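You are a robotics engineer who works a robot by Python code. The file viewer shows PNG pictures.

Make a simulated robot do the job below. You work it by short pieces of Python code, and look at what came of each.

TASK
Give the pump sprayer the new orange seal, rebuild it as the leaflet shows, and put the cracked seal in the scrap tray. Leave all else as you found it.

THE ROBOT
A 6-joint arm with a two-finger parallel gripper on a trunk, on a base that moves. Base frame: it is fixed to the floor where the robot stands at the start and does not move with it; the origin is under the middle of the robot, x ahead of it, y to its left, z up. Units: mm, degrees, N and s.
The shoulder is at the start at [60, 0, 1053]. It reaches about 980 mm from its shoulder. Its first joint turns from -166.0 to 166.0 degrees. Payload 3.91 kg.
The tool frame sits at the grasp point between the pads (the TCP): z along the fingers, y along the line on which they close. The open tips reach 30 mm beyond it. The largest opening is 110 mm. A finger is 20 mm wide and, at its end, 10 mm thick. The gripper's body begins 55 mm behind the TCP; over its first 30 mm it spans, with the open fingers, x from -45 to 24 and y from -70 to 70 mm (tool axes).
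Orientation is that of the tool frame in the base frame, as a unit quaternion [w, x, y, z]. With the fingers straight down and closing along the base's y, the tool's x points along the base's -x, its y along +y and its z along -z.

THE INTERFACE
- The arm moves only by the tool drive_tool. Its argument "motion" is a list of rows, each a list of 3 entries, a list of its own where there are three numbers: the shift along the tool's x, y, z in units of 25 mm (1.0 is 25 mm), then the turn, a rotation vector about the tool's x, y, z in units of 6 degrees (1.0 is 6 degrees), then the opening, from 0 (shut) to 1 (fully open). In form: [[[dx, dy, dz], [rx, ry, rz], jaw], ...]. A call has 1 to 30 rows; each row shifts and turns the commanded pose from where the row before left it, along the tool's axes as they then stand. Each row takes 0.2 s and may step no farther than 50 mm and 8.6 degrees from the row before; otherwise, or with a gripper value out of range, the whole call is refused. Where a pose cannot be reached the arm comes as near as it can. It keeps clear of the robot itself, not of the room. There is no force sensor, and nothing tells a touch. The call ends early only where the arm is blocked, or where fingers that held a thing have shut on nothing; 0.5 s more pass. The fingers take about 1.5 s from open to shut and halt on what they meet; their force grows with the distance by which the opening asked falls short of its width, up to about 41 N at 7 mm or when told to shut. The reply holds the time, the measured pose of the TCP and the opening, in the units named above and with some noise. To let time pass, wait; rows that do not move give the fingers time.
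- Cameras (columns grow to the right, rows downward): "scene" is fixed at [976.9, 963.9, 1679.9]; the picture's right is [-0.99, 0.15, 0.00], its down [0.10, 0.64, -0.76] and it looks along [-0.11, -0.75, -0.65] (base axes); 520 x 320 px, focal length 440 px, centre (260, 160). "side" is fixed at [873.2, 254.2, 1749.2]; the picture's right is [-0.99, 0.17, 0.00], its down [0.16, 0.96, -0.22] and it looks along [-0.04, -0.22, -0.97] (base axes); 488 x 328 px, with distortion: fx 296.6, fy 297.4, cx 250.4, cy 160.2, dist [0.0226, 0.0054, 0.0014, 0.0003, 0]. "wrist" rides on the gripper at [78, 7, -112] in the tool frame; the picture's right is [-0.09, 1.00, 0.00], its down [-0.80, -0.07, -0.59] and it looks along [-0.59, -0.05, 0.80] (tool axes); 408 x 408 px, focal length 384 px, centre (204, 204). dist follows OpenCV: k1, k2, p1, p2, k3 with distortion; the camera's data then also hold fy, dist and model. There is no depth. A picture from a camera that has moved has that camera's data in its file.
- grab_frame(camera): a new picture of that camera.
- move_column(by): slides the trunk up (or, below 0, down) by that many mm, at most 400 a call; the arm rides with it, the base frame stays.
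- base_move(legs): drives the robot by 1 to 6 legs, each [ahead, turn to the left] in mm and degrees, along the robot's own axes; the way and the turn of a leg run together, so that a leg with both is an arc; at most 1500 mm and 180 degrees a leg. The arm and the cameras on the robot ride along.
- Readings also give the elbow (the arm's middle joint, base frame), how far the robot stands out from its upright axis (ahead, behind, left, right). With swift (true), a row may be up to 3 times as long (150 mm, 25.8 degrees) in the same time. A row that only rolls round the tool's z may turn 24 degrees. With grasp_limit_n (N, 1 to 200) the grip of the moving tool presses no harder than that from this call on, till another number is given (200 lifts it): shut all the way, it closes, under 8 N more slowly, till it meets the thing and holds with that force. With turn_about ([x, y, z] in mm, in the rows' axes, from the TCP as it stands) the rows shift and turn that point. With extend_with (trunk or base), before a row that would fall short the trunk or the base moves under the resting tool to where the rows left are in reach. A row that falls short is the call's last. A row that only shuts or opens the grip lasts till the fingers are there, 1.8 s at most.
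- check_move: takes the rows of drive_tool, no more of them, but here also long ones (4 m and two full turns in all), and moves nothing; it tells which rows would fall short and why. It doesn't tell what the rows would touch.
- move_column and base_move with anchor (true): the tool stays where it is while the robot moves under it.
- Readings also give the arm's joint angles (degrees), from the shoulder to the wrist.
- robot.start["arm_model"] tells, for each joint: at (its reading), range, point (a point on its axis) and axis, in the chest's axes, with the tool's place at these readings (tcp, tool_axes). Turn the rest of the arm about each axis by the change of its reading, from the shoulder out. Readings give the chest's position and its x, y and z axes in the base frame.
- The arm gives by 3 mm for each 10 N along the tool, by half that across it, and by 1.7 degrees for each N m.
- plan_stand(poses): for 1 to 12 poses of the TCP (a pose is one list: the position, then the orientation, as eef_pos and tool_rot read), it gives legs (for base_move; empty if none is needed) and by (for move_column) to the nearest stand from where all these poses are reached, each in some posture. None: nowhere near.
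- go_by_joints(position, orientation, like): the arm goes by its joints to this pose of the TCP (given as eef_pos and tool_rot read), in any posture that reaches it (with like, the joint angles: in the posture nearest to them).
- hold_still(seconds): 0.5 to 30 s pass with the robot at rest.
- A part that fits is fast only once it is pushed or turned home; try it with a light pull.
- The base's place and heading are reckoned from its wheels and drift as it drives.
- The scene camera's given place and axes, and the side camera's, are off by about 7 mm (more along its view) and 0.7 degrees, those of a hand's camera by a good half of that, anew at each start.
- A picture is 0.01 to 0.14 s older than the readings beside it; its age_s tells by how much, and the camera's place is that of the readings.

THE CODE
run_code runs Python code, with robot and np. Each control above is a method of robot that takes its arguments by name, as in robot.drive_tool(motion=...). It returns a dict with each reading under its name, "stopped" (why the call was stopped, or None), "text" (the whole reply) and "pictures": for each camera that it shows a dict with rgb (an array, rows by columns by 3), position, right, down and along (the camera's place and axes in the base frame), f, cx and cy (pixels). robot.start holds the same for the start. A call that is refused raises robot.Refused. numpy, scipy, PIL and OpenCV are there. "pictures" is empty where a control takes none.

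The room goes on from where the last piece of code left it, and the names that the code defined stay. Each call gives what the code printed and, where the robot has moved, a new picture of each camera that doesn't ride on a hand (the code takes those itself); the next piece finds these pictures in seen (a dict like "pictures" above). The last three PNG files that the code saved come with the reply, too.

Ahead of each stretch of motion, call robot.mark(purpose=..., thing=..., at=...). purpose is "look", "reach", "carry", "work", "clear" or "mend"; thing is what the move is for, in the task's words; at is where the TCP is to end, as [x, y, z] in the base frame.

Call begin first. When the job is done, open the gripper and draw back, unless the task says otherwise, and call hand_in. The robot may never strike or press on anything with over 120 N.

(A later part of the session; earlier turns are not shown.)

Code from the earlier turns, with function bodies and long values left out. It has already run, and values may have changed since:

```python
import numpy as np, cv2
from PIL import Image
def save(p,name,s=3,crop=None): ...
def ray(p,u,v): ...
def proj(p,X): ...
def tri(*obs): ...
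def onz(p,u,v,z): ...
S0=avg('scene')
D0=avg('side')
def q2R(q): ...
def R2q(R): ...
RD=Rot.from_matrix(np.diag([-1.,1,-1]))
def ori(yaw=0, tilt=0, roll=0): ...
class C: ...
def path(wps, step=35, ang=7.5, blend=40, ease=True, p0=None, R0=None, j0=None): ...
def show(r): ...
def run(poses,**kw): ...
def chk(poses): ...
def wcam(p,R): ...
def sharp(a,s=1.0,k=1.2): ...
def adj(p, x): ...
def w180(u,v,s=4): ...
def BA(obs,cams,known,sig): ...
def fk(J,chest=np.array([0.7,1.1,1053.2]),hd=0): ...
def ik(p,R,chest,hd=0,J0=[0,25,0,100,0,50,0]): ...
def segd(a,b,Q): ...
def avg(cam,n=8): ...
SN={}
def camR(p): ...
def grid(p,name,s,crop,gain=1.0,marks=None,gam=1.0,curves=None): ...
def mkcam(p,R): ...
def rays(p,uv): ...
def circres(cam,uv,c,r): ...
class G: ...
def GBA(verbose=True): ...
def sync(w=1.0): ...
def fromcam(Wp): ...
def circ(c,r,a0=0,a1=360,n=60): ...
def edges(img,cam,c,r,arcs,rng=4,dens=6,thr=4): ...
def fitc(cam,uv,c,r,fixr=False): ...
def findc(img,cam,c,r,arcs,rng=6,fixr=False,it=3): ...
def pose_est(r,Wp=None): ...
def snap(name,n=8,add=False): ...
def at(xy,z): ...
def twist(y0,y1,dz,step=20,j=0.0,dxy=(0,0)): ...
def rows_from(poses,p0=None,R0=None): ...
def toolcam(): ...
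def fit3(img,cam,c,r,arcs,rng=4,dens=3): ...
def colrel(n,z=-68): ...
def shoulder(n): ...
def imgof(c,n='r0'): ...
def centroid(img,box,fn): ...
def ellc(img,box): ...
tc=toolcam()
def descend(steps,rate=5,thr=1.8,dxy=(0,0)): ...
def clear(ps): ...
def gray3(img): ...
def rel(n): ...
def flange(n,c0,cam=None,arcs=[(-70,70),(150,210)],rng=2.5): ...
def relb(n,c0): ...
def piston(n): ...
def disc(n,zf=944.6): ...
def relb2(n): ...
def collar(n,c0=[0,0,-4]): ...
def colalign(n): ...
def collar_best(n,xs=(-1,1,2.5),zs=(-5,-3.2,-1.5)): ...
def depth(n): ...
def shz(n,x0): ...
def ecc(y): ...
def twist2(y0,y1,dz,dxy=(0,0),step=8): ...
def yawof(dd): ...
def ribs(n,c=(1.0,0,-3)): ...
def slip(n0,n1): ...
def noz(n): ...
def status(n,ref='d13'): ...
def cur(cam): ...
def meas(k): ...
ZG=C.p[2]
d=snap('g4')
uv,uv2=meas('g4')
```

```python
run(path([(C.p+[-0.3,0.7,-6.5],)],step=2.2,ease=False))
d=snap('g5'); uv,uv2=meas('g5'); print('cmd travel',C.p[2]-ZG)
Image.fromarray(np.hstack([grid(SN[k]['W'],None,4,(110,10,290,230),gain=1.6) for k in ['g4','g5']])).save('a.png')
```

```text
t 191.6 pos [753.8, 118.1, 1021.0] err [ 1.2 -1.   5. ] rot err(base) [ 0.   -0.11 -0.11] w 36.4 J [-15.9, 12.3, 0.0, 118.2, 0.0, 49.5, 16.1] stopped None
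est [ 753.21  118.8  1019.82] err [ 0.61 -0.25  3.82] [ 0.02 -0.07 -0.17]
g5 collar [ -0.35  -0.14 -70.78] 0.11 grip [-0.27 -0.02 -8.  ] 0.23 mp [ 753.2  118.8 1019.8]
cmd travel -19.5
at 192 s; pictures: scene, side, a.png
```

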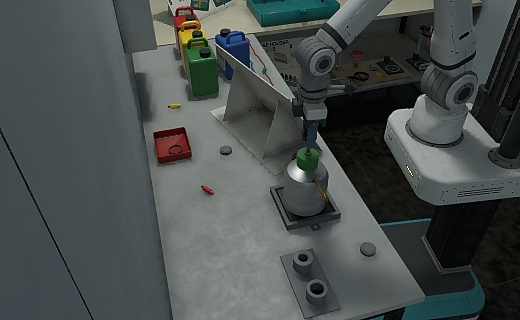

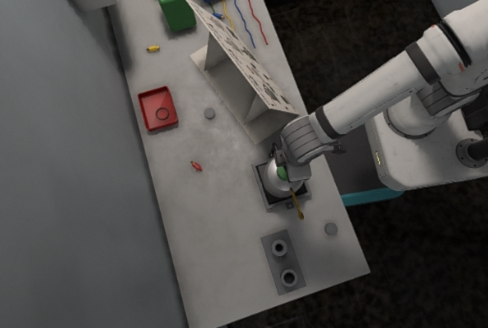

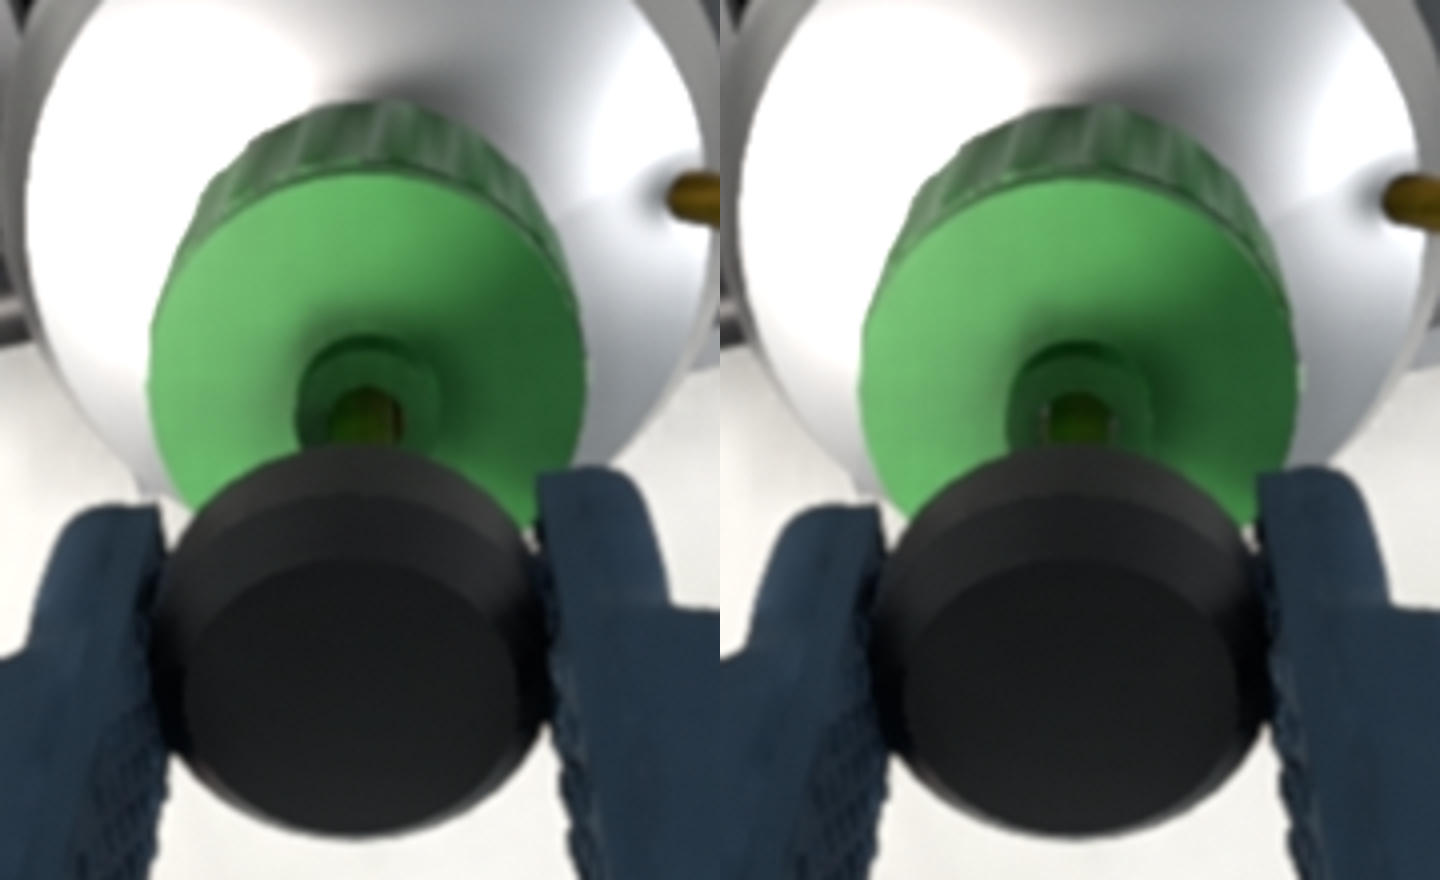

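```python
run(path([(C.p+[0,0,-3.5],)],step=1.8,ease=False))
d=snap('g6',n=16); uv,uv2=meas('g6'); print('cmd travel',C.p[2]-ZG)
for k in ['k3','k4','k5','g2','g3','g4','g5','g6']:
    dd=SN[k]; zz=-9.5 if k[0]=='k' else -8.0
    c3,e,uv=fit3(dd['W']['rgb'],tc,[0.3,0,zz],18.3,[(-60,60),(140,220)],2); print(k,c3.round(2),round(e,2),len(uv))
Image.fromarray(np.hstack([grid(SN[k]['W'],None,4,(110,10,290,230),gain=2,curves=[uv]) for k in ['g5','g6']])).save('a.png')
```

```text
t 192.4 pos [753.4, 118.1, 1021.0] err [ 0.8 -1.   8.5] rot err(base) [ 0.   -0.23 -0.23] w 36.4 J [-15.9, 12.3, 0.0, 118.3, 0.0, 49.3, 16.1] stopped None
est [ 753.12  119.02 1019.87] err [ 0.52 -0.03  7.37] [-0.01 -0.18 -0.21]
g6 collar [ -0.12  -0.19 -70.74] 0.09 grip [-0.27 -0.02 -8.  ] 0.23 mp [ 753.1  119.  1019.9]
cmd travel -23.0
k3 [-0.12  0.04 -8.5 ] 0.11 65
k4 [-0.09  0.05 -8.54] 0.11 62
k5 [-0.05  0.03 -8.58] 0.12 63
g2 [-0.88  0.02 -7.24] 0.11 64
g3 [-0.93  0.03 -7.18] 0.14 66
g4 [-0.94  0.03 -7.15] 0.11 63
g5 [-0.89  0.03 -7.23] 0.12 64
g6 [-0.92  0.03 -7.19] 0.11 64
at 192 s; pictures: scene, side, a.png
```

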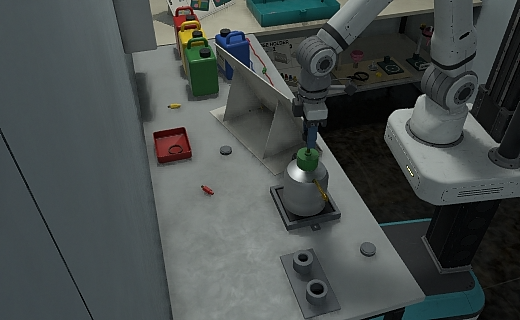

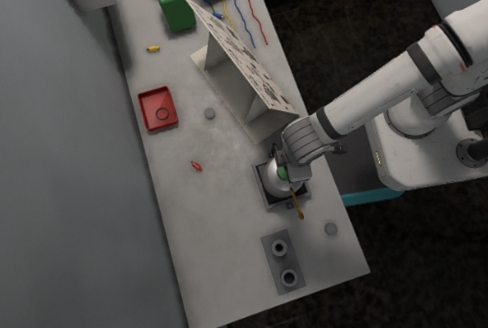

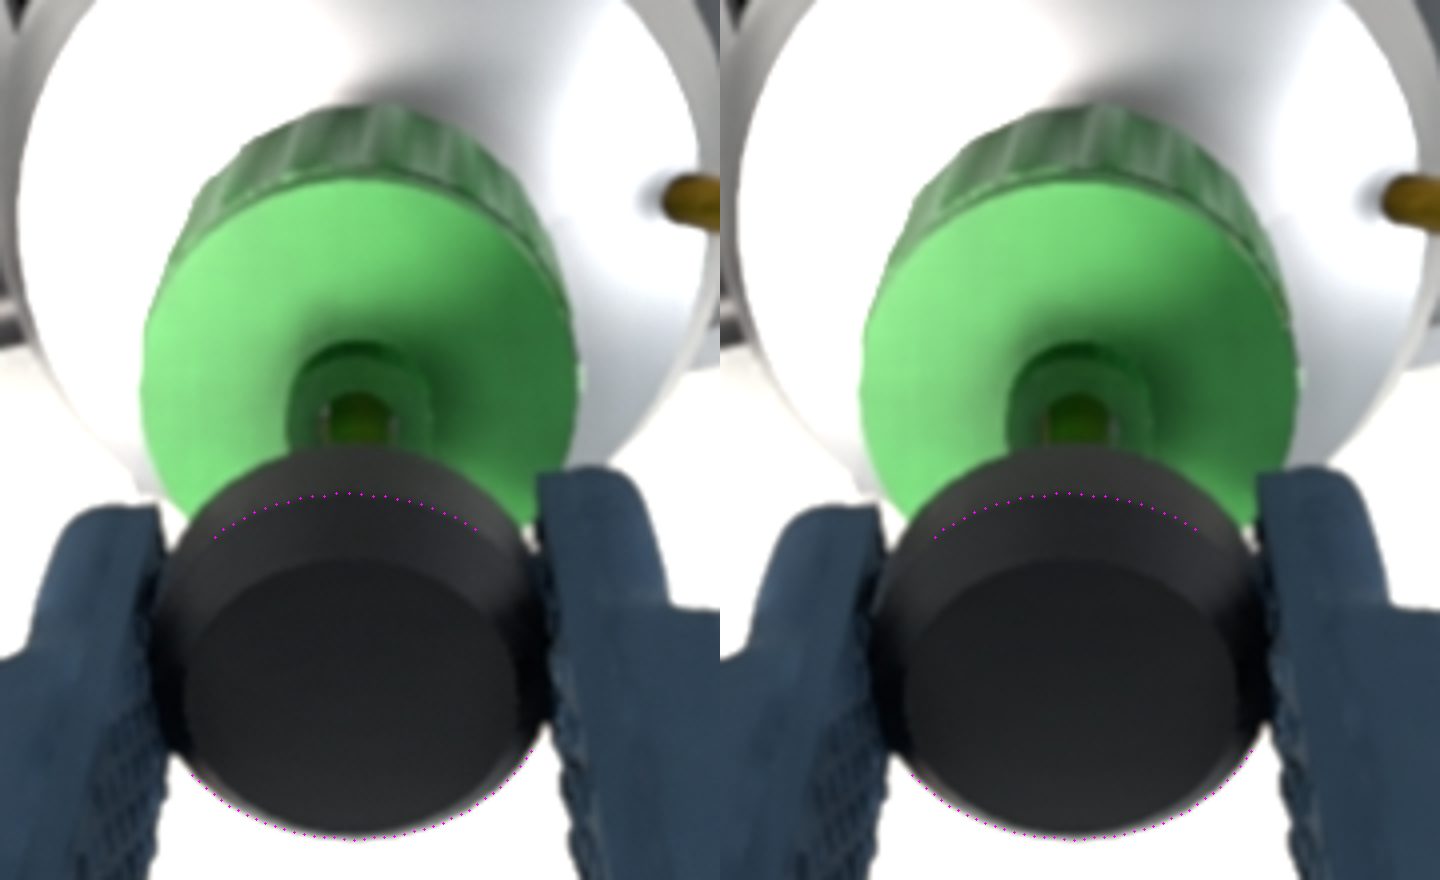

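```python
robot.mark(purpose='work',thing='light pull on the grip to check the click',at=[753.0,119.0,1022.0])
run([(at(C.p,z),C.R,0.0) for z in (1016.5,1020.5,1023.0,1024.5)])
d=snap('g7',n=16); uv,uv2=meas('g7')
c3,e,uv=fit3(d['W']['rgb'],tc,[-0.9,0,-7.2],18.3,[(-60,60),(140,220)],2); print(c3.round(2))
Image.fromarray(np.hstack([grid(SN[k]['W'],None,2,(0,0,408,300),gain=1.4) for k in ['g6','g7']])).save('a.png')
```

```text
t 193.4 pos [752.8, 118.4, 1021.4] err [ 0.2 -0.6 -3.1] rot err(base) [-0.11  0.23 -0.11] w 36.4 J [-15.8, 12.1, 0.0, 118.0, 0.1, 50.1, 15.9] stopped None
est [ 752.96  118.63 1021.43] err [ 0.36 -0.42 -3.07] [ 0.    0.23 -0.15]
g7 collar [ -0.67   0.16 -72.67] 0.12 grip [-0.28 -0.01 -8.  ] 0.25 mp [ 753.   118.6 1021.4]
[-0.94  0.03 -7.16]
at 193 s; pictures: scene, side, a.png
```

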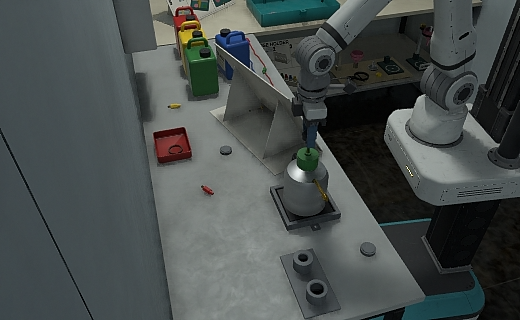

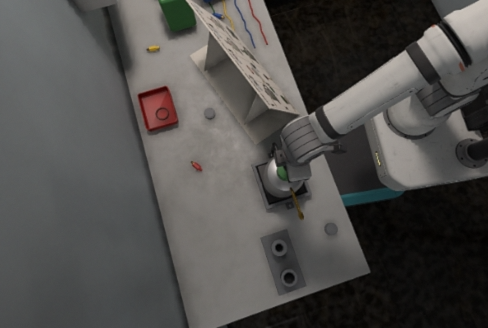

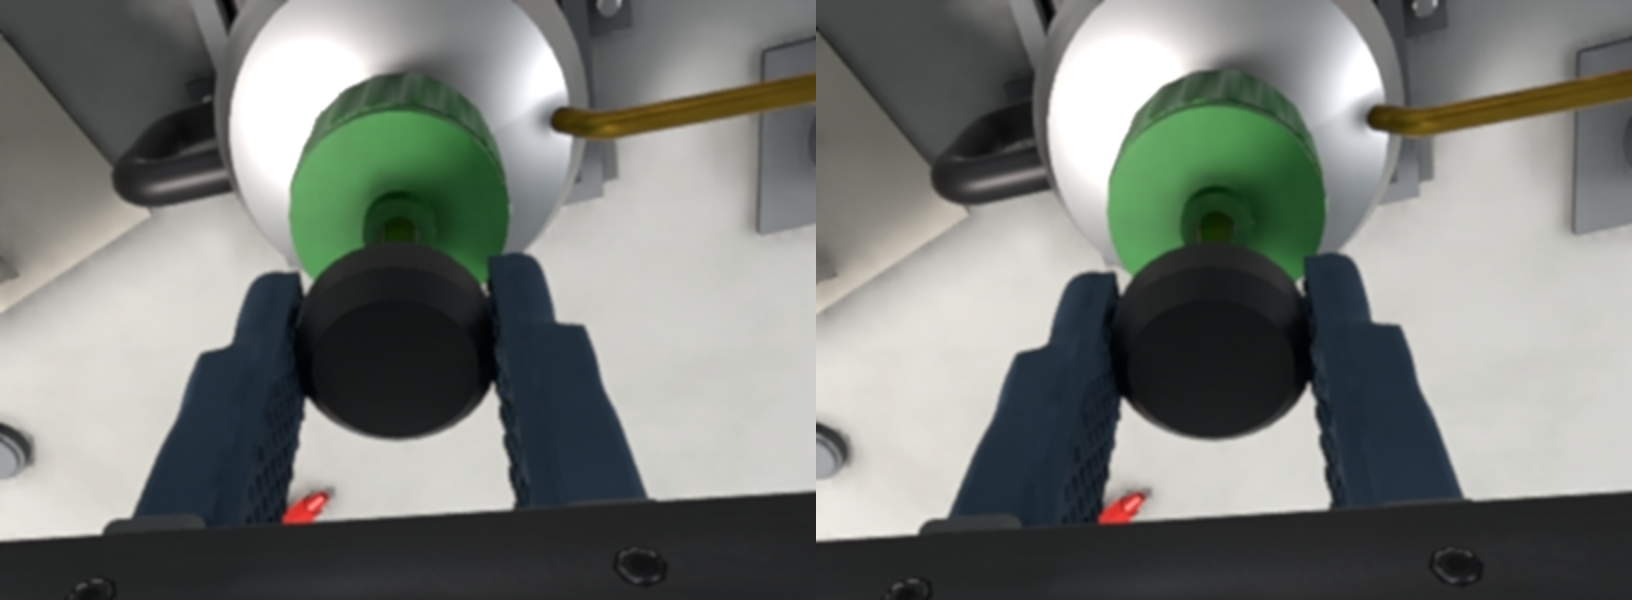

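```python
ks=['r0','r1','r2','r3','r4','r5','r6','r7','r8','r9','r10','r11','r12','r13','r14','r15','d0','d1','d2','c15']
for k in ks: print(k,SN[k]['mp'].round(1),SN[k]['w'])
ims=[grid(SN[k]['W'],None,1,(50,0,350,300),gain=1.3) for k in ks]
Image.fromarray(np.vstack([np.hstack(ims[i:i+5]) for i in range(0,20,5)])).save('a.png')
ims=[grid(SN[k]['S'],None,5,(275,80,345,230),gain=1.7) for k in ['r0','r2','r3','r4']]
Image.fromarray(np.hstack(ims)).save('b.png')
```

```text
r0 [ 752.9  118.5 1040.2] 32.9
r1 [752.3 119.3 987.1] 21.9
r2 [ 751.9  119.9 1007.8] 6.9
r3 [ 751.2  120.  1127.8] 6.9
r4 [800.6 325.7 978.9] 6.9
r5 [802.7 328.5 963.1] 6.9
r6 [802.1 328.8 925.7] 6.9
r7 [802.  328.5 924.3] 32.9
r8 [801.6 330.5 923.8] 29.7
r9 [801.6 328.5 925.6] 6.8
r10 [ 751.1  120.8 1115.5] 6.8
r11 [ 751.1  118.  1087.8] 6.8
r12 [ 749.8  118.7 1030.5] 6.8
r13 [752.4 120.5 993.9] 6.8
r14 [752.6 119.  985.1] 6.8
r15 [750.9 119.8 984.3] 32.9
d0 [934.8 234.4 796.4] 73.7
d1 [934.5 234.2 796.5] 54.9
d2 [ 750.8  120.6 1009.7] 54.9
c15 [934.1 234.  796.7] 72.7
at 193 s; pictures: a.png, b.png
```

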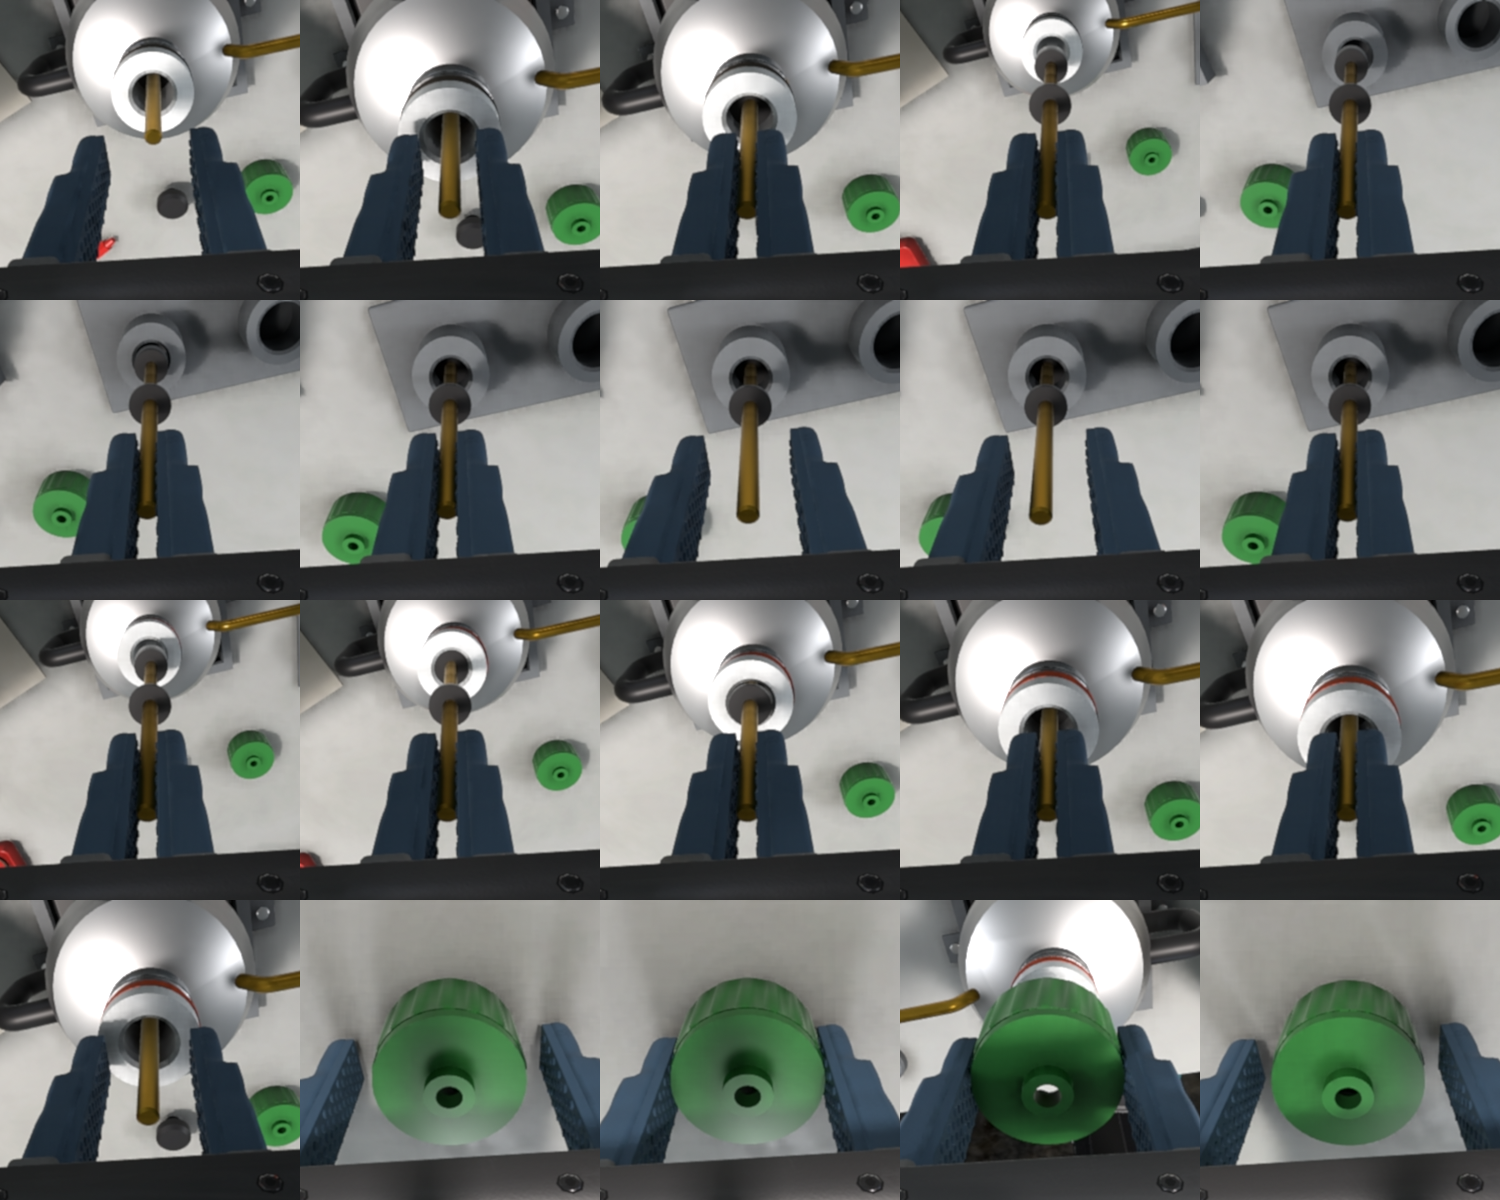

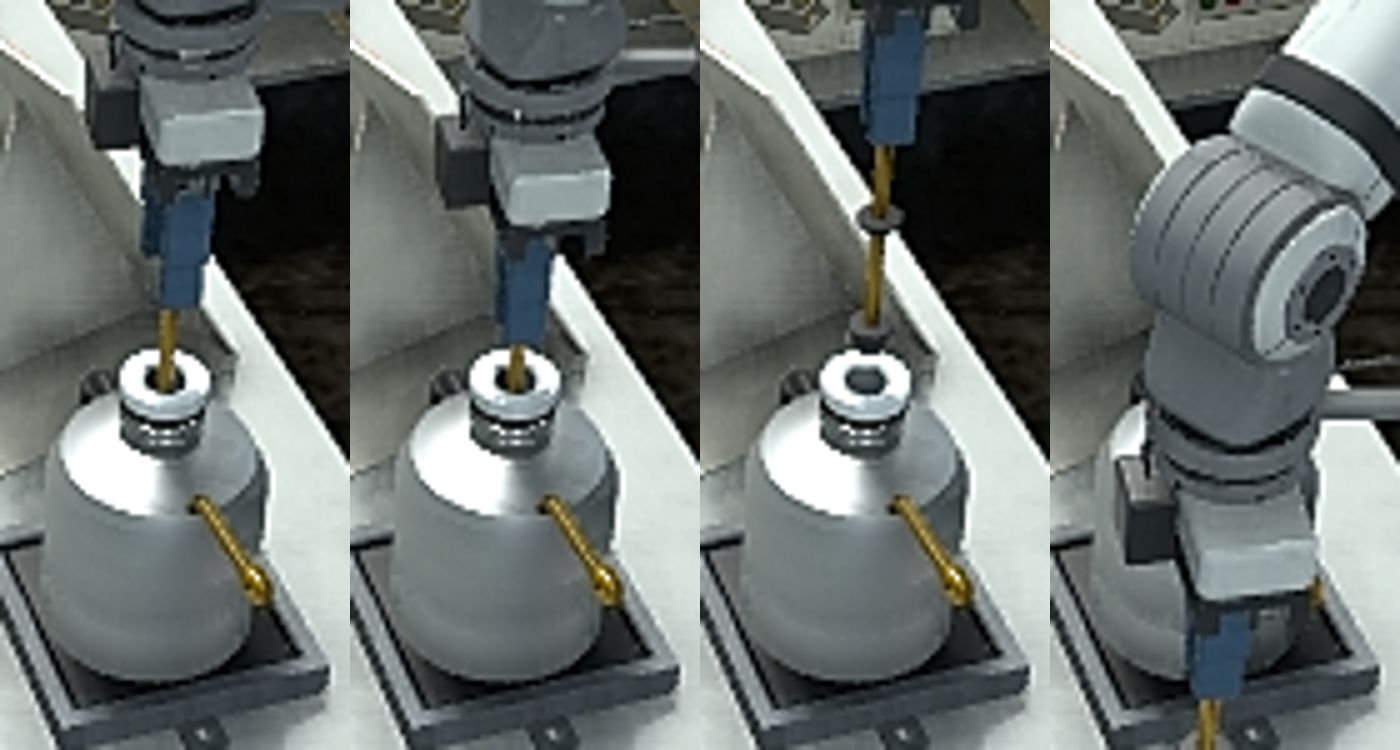

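```python
def zax(cam,u,v,xy):
    o,dv=ray(cam,u,v); t=((np.array(xy)-o[:2])@dv[:2])/(dv[:2]@dv[:2]); return o+dv*t
X=zax(G.cs['S'],311.4,123.4,[751.2,120]); print('disc in r3',X, 'at rest',X[2]-(1127.8-987.1))
zs=np.arange(950,1031,10)
cu=[proj(G.cs['S'],np.c_[np.full(len(zs),752.7+12),np.full(len(zs),119-3.2),zs])]
Image.fromarray(np.hstack([grid(SN[k]['S'],None,10,(295,110,325,175),gain=1.8,curves=cu) for k in ['k3','k4','g3','g7','g2']])).save('a.png')
Image.fromarray(np.hstack([grid(SN[k]['W'],None,6,(180,75,220,130),gain=3,gam=.8) for k in ['k3','k4','g3','g4','g6','g7']])).save('b.png')
Image.fromarray(np.hstack([grid(SN[k]['W'],None,6,(170,40,230,230),gain=2) for k in ['r0','r1','r7','r15']])).save('c.png')
```

```text
disc in r3 [ 750.25908557  120.25704176 1047.15313268] at rest 906.4531326786099
at 193 s; pictures: a.png, b.png, c.png
```

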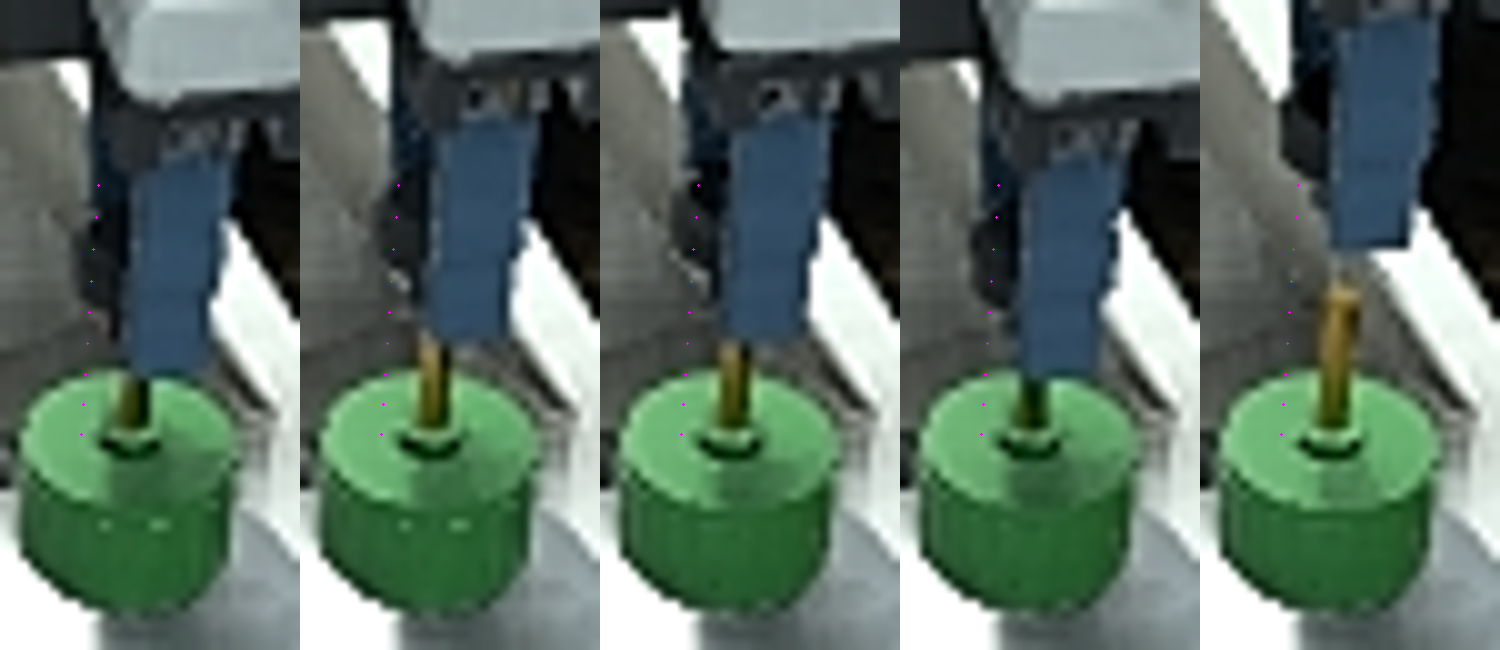

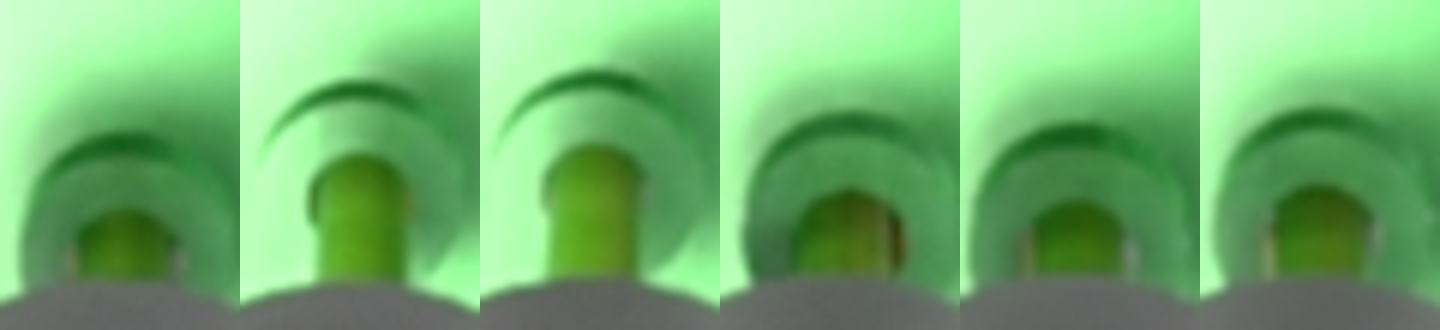

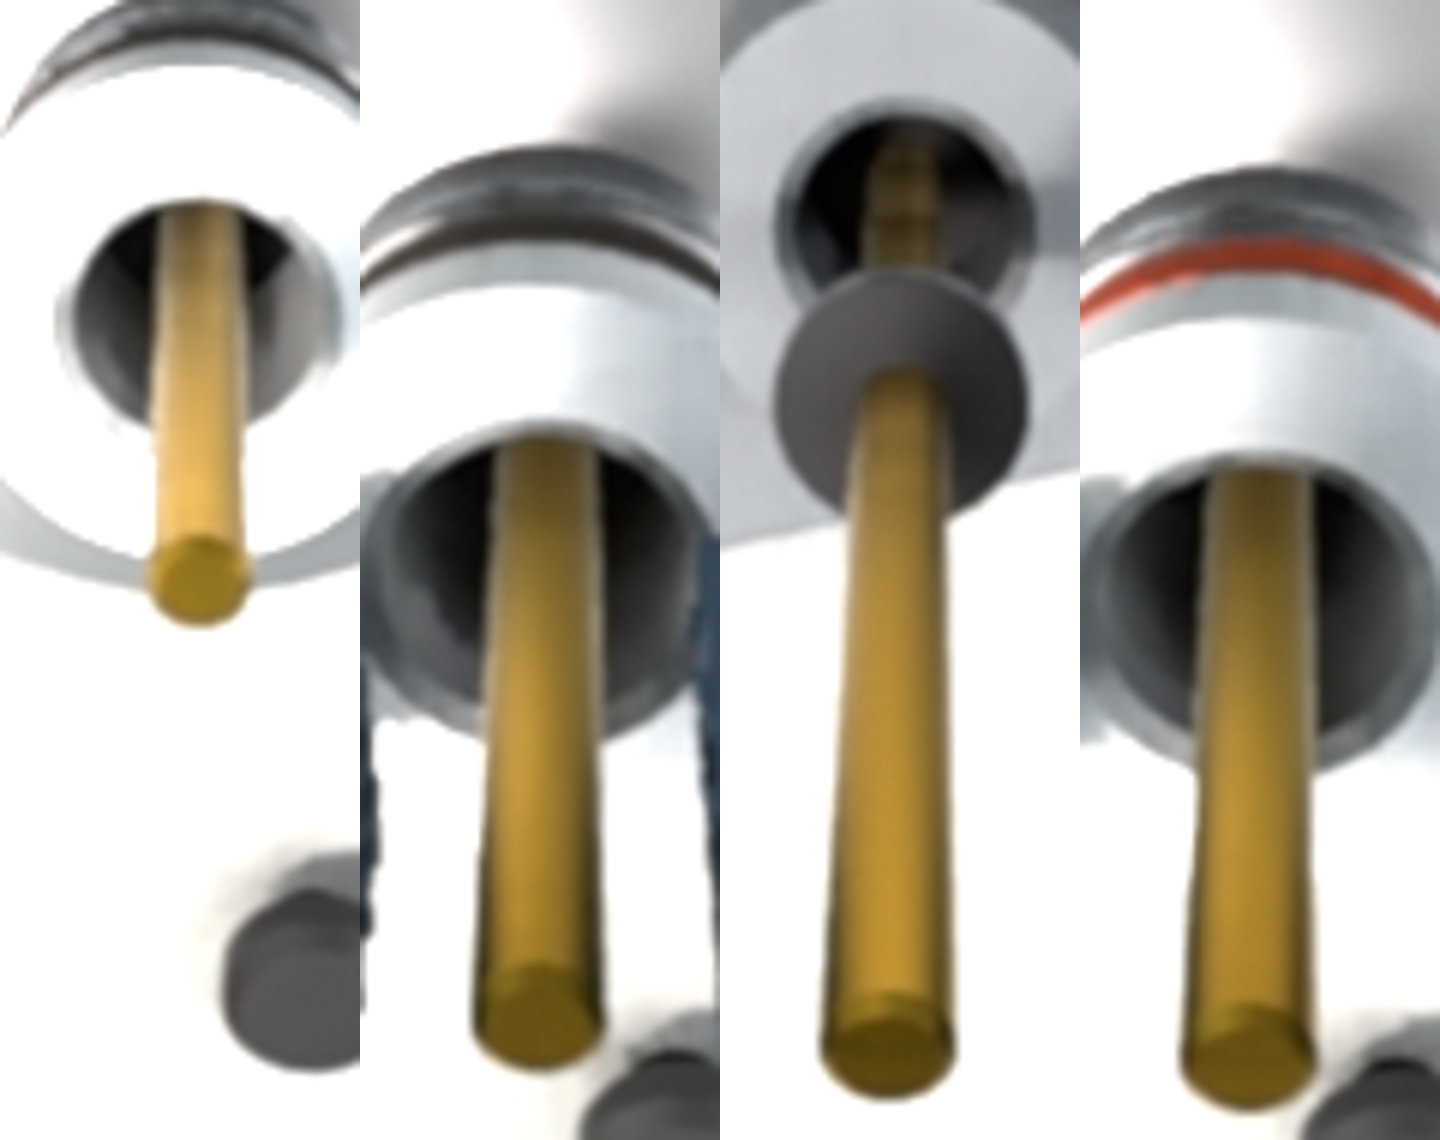

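```python
dd=SN['r7']
# disc: rod meets the disc's top near its centre; use rim extremes
def loc(k,u,v,x0=None):
    o,dv=ray(tc,u,v); t=((x0 or 0)-o[0])/dv[0]; return o+dv*t
top=loc('r7',170+(888-720)/6,40+1055/6); disc=loc('r7',170+(902-720)/6,40+405/6)
print(top,disc,top[2]-disc[2])
dd=SN['r15']; o,dv=ray(dd['cam'],170+(1249-1080)/6,40+1063/6); print('rod top r15',o+dv*(751.5-o[0])/dv[0])
for k,rr in [('r0',21.5),('r15',21.5)]:
    dd=SN[k]
    for z in (942,944,946):
        c,r,e,uv=findc(dd['W']['rgb'],dd['cam'],[752,119.5,z],rr,[(130,230)],2.5); print(k,z,c.round(1),round(r,2),round(e,2))
for zt in (1046,1050,1052,1053,1054,1056):
    print(zt,proj(tc,np.array([[-0.6-3.5,0,995-zt],[-0.6,0,996-zt]])).round(1).tolist())
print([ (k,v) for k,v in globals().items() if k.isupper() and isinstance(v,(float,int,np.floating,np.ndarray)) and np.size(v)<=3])
```

```text
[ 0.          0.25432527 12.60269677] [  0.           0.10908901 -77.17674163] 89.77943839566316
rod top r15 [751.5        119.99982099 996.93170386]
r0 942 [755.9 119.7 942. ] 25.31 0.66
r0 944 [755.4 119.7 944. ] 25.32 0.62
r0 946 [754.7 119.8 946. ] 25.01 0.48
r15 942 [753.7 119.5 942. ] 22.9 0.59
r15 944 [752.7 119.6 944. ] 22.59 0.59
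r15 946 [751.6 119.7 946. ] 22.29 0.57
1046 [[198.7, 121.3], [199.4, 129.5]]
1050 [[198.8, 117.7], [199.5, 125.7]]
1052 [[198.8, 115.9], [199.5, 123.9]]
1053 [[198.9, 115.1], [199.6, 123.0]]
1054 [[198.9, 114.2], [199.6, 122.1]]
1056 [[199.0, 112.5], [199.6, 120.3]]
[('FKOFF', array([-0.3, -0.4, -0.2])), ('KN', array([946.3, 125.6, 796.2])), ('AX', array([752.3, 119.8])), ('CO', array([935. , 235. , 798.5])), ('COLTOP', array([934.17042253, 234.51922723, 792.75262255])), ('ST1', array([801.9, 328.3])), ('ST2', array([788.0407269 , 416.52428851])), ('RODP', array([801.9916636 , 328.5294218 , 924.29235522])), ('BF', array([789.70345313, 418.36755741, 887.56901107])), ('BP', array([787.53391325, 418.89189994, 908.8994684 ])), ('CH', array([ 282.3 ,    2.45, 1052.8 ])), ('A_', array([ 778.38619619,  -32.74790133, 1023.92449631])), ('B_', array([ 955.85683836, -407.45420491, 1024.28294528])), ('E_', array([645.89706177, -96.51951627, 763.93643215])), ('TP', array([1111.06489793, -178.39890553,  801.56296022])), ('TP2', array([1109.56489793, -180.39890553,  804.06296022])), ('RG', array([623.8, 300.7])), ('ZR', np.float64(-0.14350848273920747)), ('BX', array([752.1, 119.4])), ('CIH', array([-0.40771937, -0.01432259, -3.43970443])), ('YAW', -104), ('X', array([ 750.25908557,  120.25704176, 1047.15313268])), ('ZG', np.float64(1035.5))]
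at 193 s; pictures: none, as the robot has not moved
```

```python
robot.mark(purpose='work',thing='light pull on the grip to check the click',at=[753.0,119.0,1051.0])
run(path([(at(C.p+[-0.2,0,0],1053),)],step=8))
d=snap('g8',n=16); uv,uv2=meas('g8')
Image.fromarray(np.hstack([grid(SN[k]['W'],None,5,(135,10,270,230),gain=1.6) for k in ['g2','g8']])).save('a.png')
Image.fromarray(np.hstack([grid(SN[k]['S'],None,10,(290,100,335,180),gain=1.8) for k in ['g2','g8']])).save('b.png')
```

```text
t 194.7 pos [752.1, 118.4, 1050.6] err [-0.3 -0.6 -2.4] rot err(base) [ 0.    0.   -0.23] w 36.4 J [-16.0, 9.7, 0.0, 116.0, -0.1, 54.3, 16.2] stopped None
est [ 752.21  119.47 1050.33] err [-0.19  0.42 -2.67] [-0.04  0.03 -0.17]
g8 collar [ -0.58  -0.3  -99.73] 0.11 grip [-0.27 -0.03 -8.  ] 0.25 mp [ 752.2  119.5 1050.3]
at 195 s; pictures: scene, side, a.png, b.png
```

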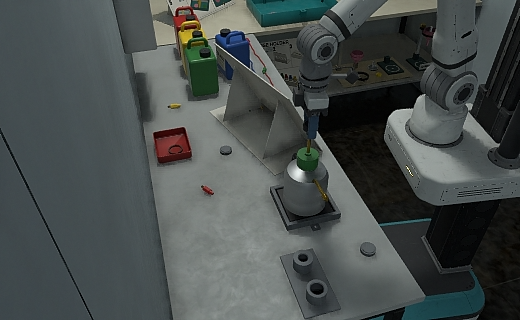

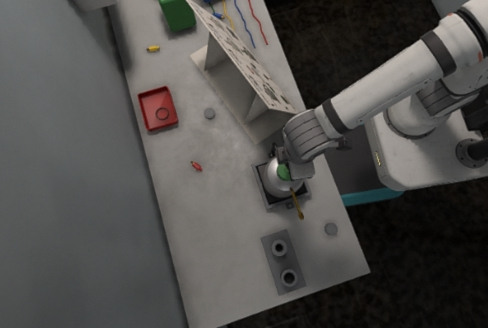

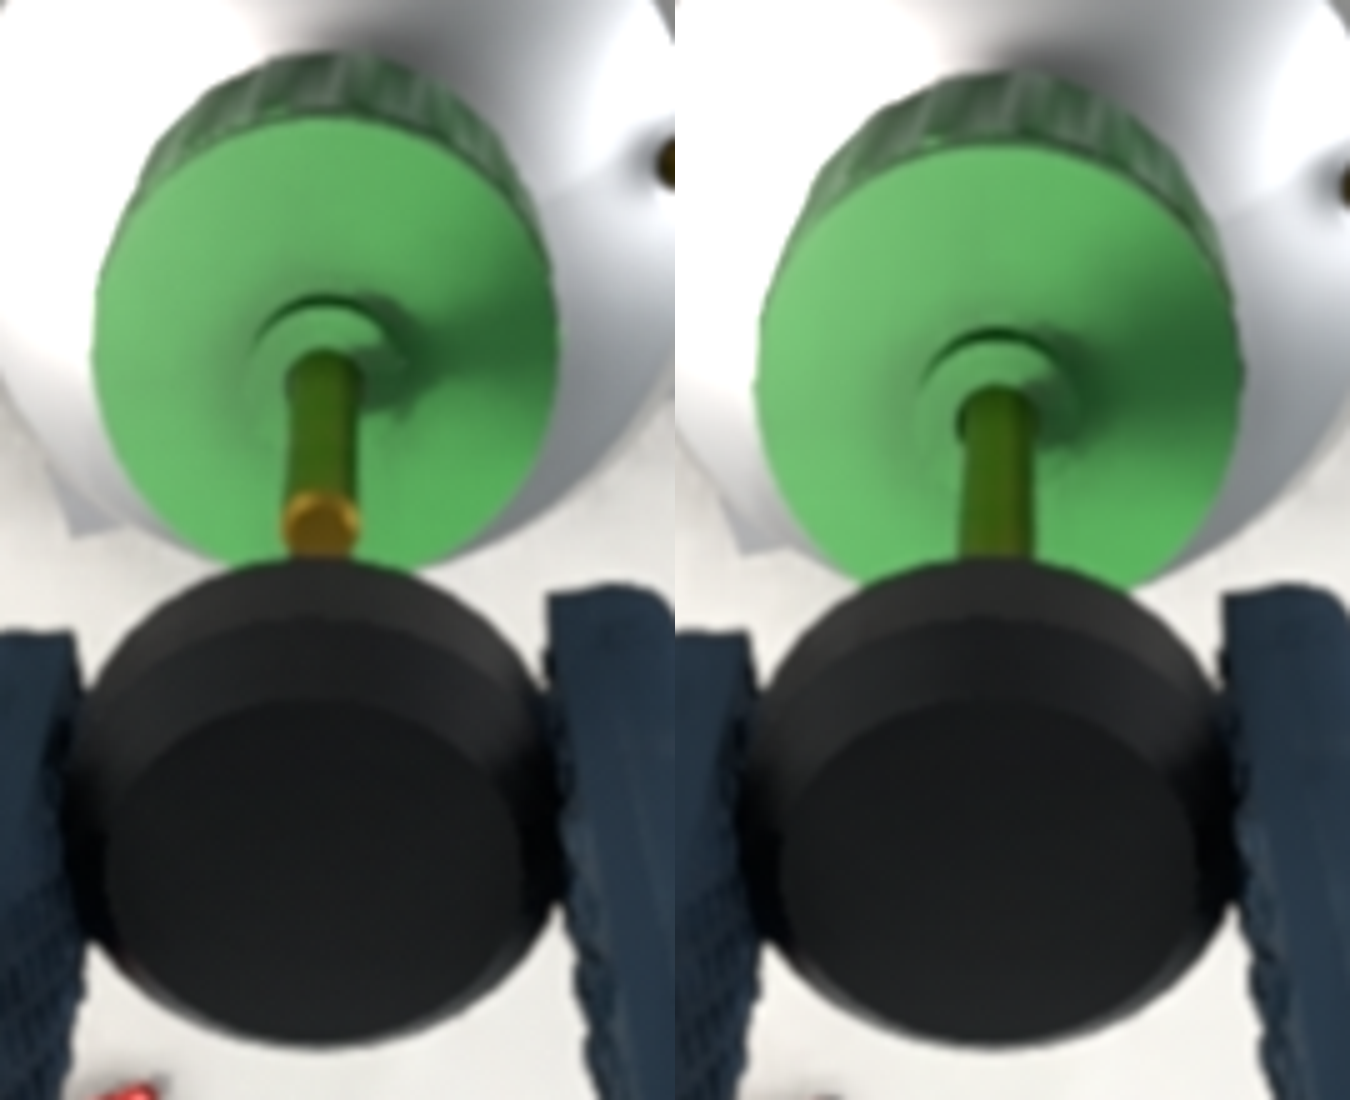

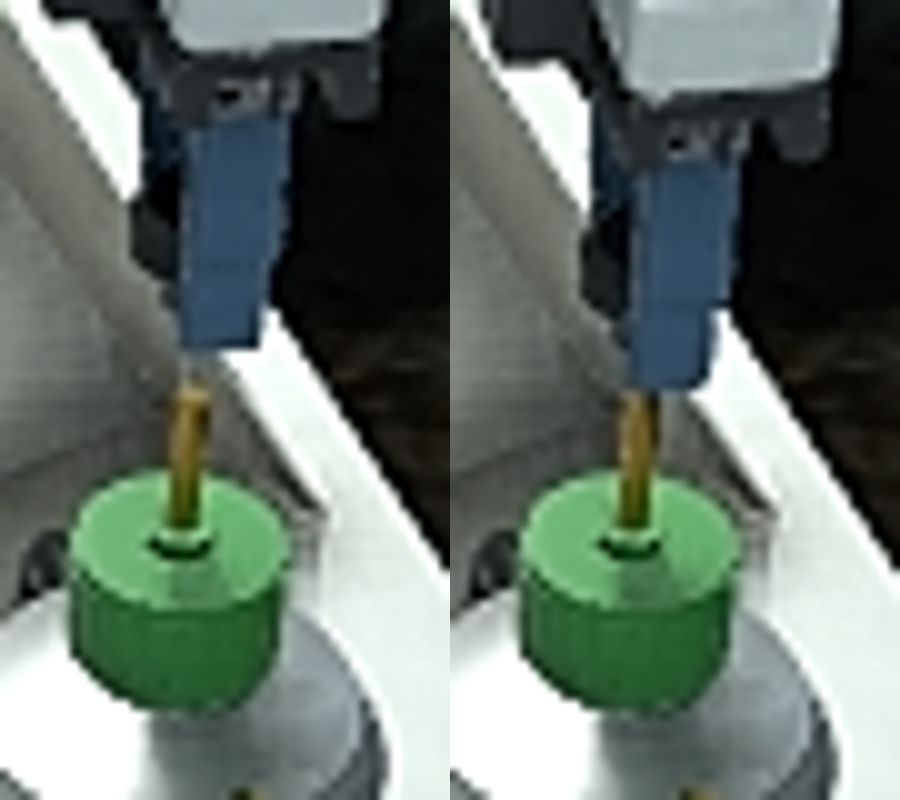

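```python
ims=[]
for k,col in [('k5',None),('g2',None),('g8',None)]:
    dd=SN[k]; c3,e,uv=fit3(dd['W']['rgb'],tc,[0,0,950.2-dd['mp'][2]],27.05,[(45,110),(-110,-45),(150,210)],3)
    cu=proj(tc,circ(c3+[0,0,45.7],3.5,n=16)); print(k,c3.round(2),'top edge row',cu[:,1].min().round(1))
    u=int(round(cu[:,0].mean())); a=dd['W']['rgb'][104:125,u-2:u+2].mean(1); print(' R-G',(a[:,0]-a[:,1]).round(0))
    ims.append(grid(dd['W'],None,12,(182,90,220,135),gain=2.2,curves=[cu]))
Image.fromarray(np.hstack(ims)).save('a.png')
```

```text
k5 [  -0.18    0.67 -110.61] top edge row 110.0
 R-G [-23. -22. -21. -20. -18. -12.  -3.   6.  12.  14.  13.  12.  12.  11.
  11.  11.  10.   8.   4.   1.  -0.]
g2 [  -0.63   -0.29 -111.46] top edge row 108.6
 R-G [-20. -18. -15.  -8.   2.   9.  13.  14.  13.  12.  12.  12.  12.  12.
  12.  11.   9.   6.   2.   0.  -1.]
g8 [  -0.38   -0.45 -100.54] top edge row 118.4
 R-G [-23. -22. -21. -21. -21. -21. -21. -21. -21. -21. -20. -19. -18. -16.
 -16. -14. -11.  -7.  -3.  -2.  -1.]
at 195 s; pictures: a.png
```

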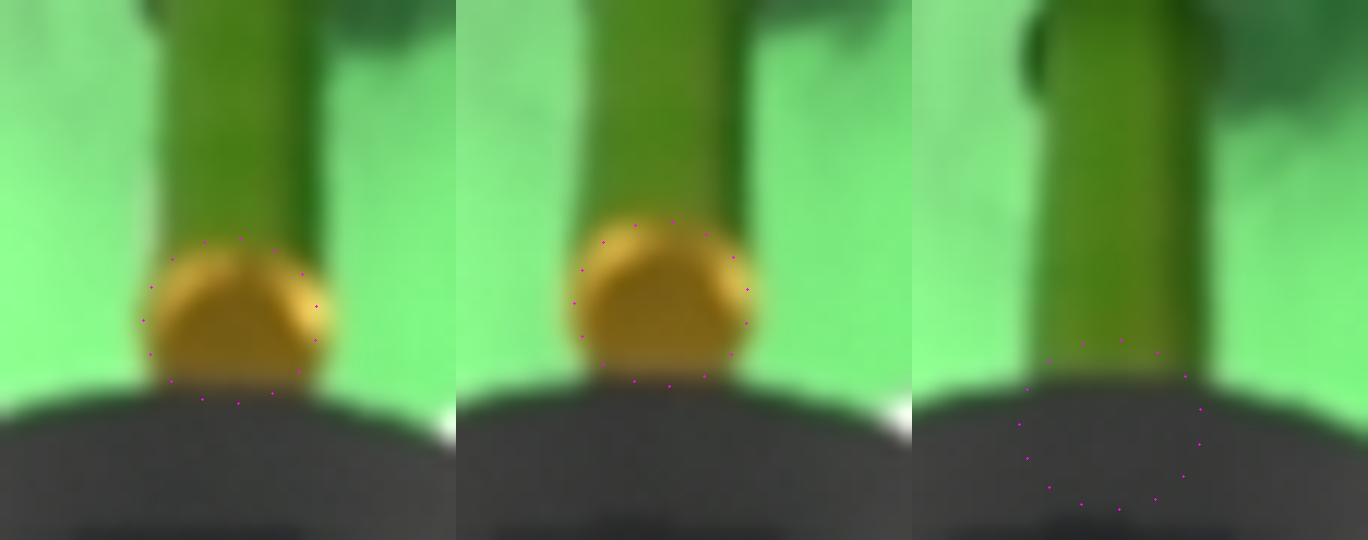

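```python
robot.mark(purpose='work',thing='push the grip and rod back down home',at=[753.0,119.0,1020.3])
run(path([(at(C.p+[0.2,0,0],1019.5),)],step=9))
d=snap('g9',n=12); uv,uv2=meas('g9')
c3,e,uv=fit3(d['W']['rgb'],tc,[-0.9,0,-7.2],18.3,[(-60,60),(140,220)],2); print(c3.round(2))
print(robot.start['eef_pos'],robot.start['tool_rot'])
```

```text
t 196.0 pos [752.9, 118.3, 1020.1] err [ 0.3 -0.8  0.6] rot err(base) [ 0.   -0.11 -0.23] w 36.4 J [-16.1, 12.2, 0.0, 118.3, -0.2, 49.4, 16.3] stopped None
est [ 752.72  119.78 1019.86] err [0.12 0.73 0.36] [-0.05 -0.11 -0.17]
g9 collar [-7.00e-02 -6.40e-01 -7.07e+01] 0.08 grip [-0.27 -0.01 -8.  ] 0.24 mp [ 752.7  119.8 1019.9]
[-0.96  0.02 -7.12]
[473.2, -149.0, 919.7] [-0.001, 0.0, 1.0, 0.0]
at 196 s; pictures: scene, side
```

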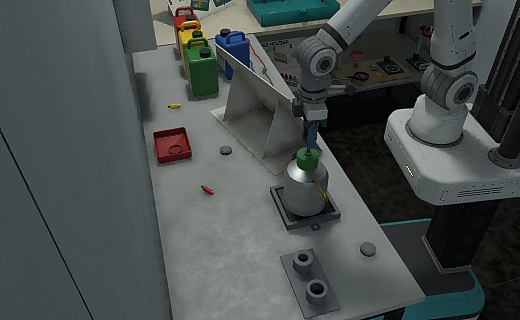

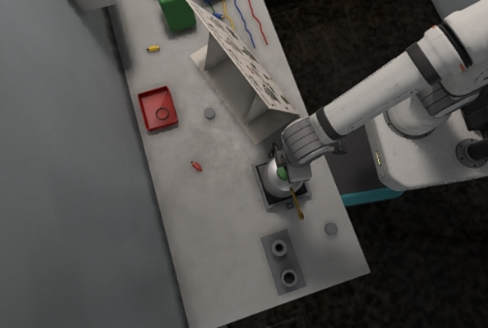

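```python
robot.mark(purpose='clear',thing='pump sprayer',at=[670.0,70.0,1170.0])
p0=C.p.copy()
ps=[(p0,C.R,0.6)]+path([(at(p0,1120),None,0.85),([670,70,1172],None,1.0)],step=32,blend=45,j0=0.6)
chk(ps)
run(ps)
d=snap('z0',n=16)
Image.fromarray(np.hstack([grid(p,None,9,(265,125,345,235),gain=1.6) for p in [S0,d['S']]])).save('a.png')
Image.fromarray(np.vstack([np.hstack([grid(p,None,2,(100,0,440,320),gain=1.3) for p in [S0,d['S']]]),np.hstack([grid(p,None,2,(70,0,410,328),gain=1.3) for p in [D0,d['D']]])])).save('b.png')
grid(d['W'],'c.png',2,(0,0,408,408))
```

```text
9 every row is in reach
t 198.7 pos [671.7, 66.8, 1167.1] err [ 1.7 -3.2 -4.9] rot err(base) [ 0.23 -0.11 -0.11] w 107.9 J [-11.1, -9.3, 0.0, 118.0, 0.2, 71.3, 11.2] stopped None
est [ 671.44   67.21 1166.5 ] err [ 1.44 -2.79 -5.5 ] [ 0.2  -0.04 -0.11]
at 199 s; pictures: scene, side, a.png, b.png, c.png
```

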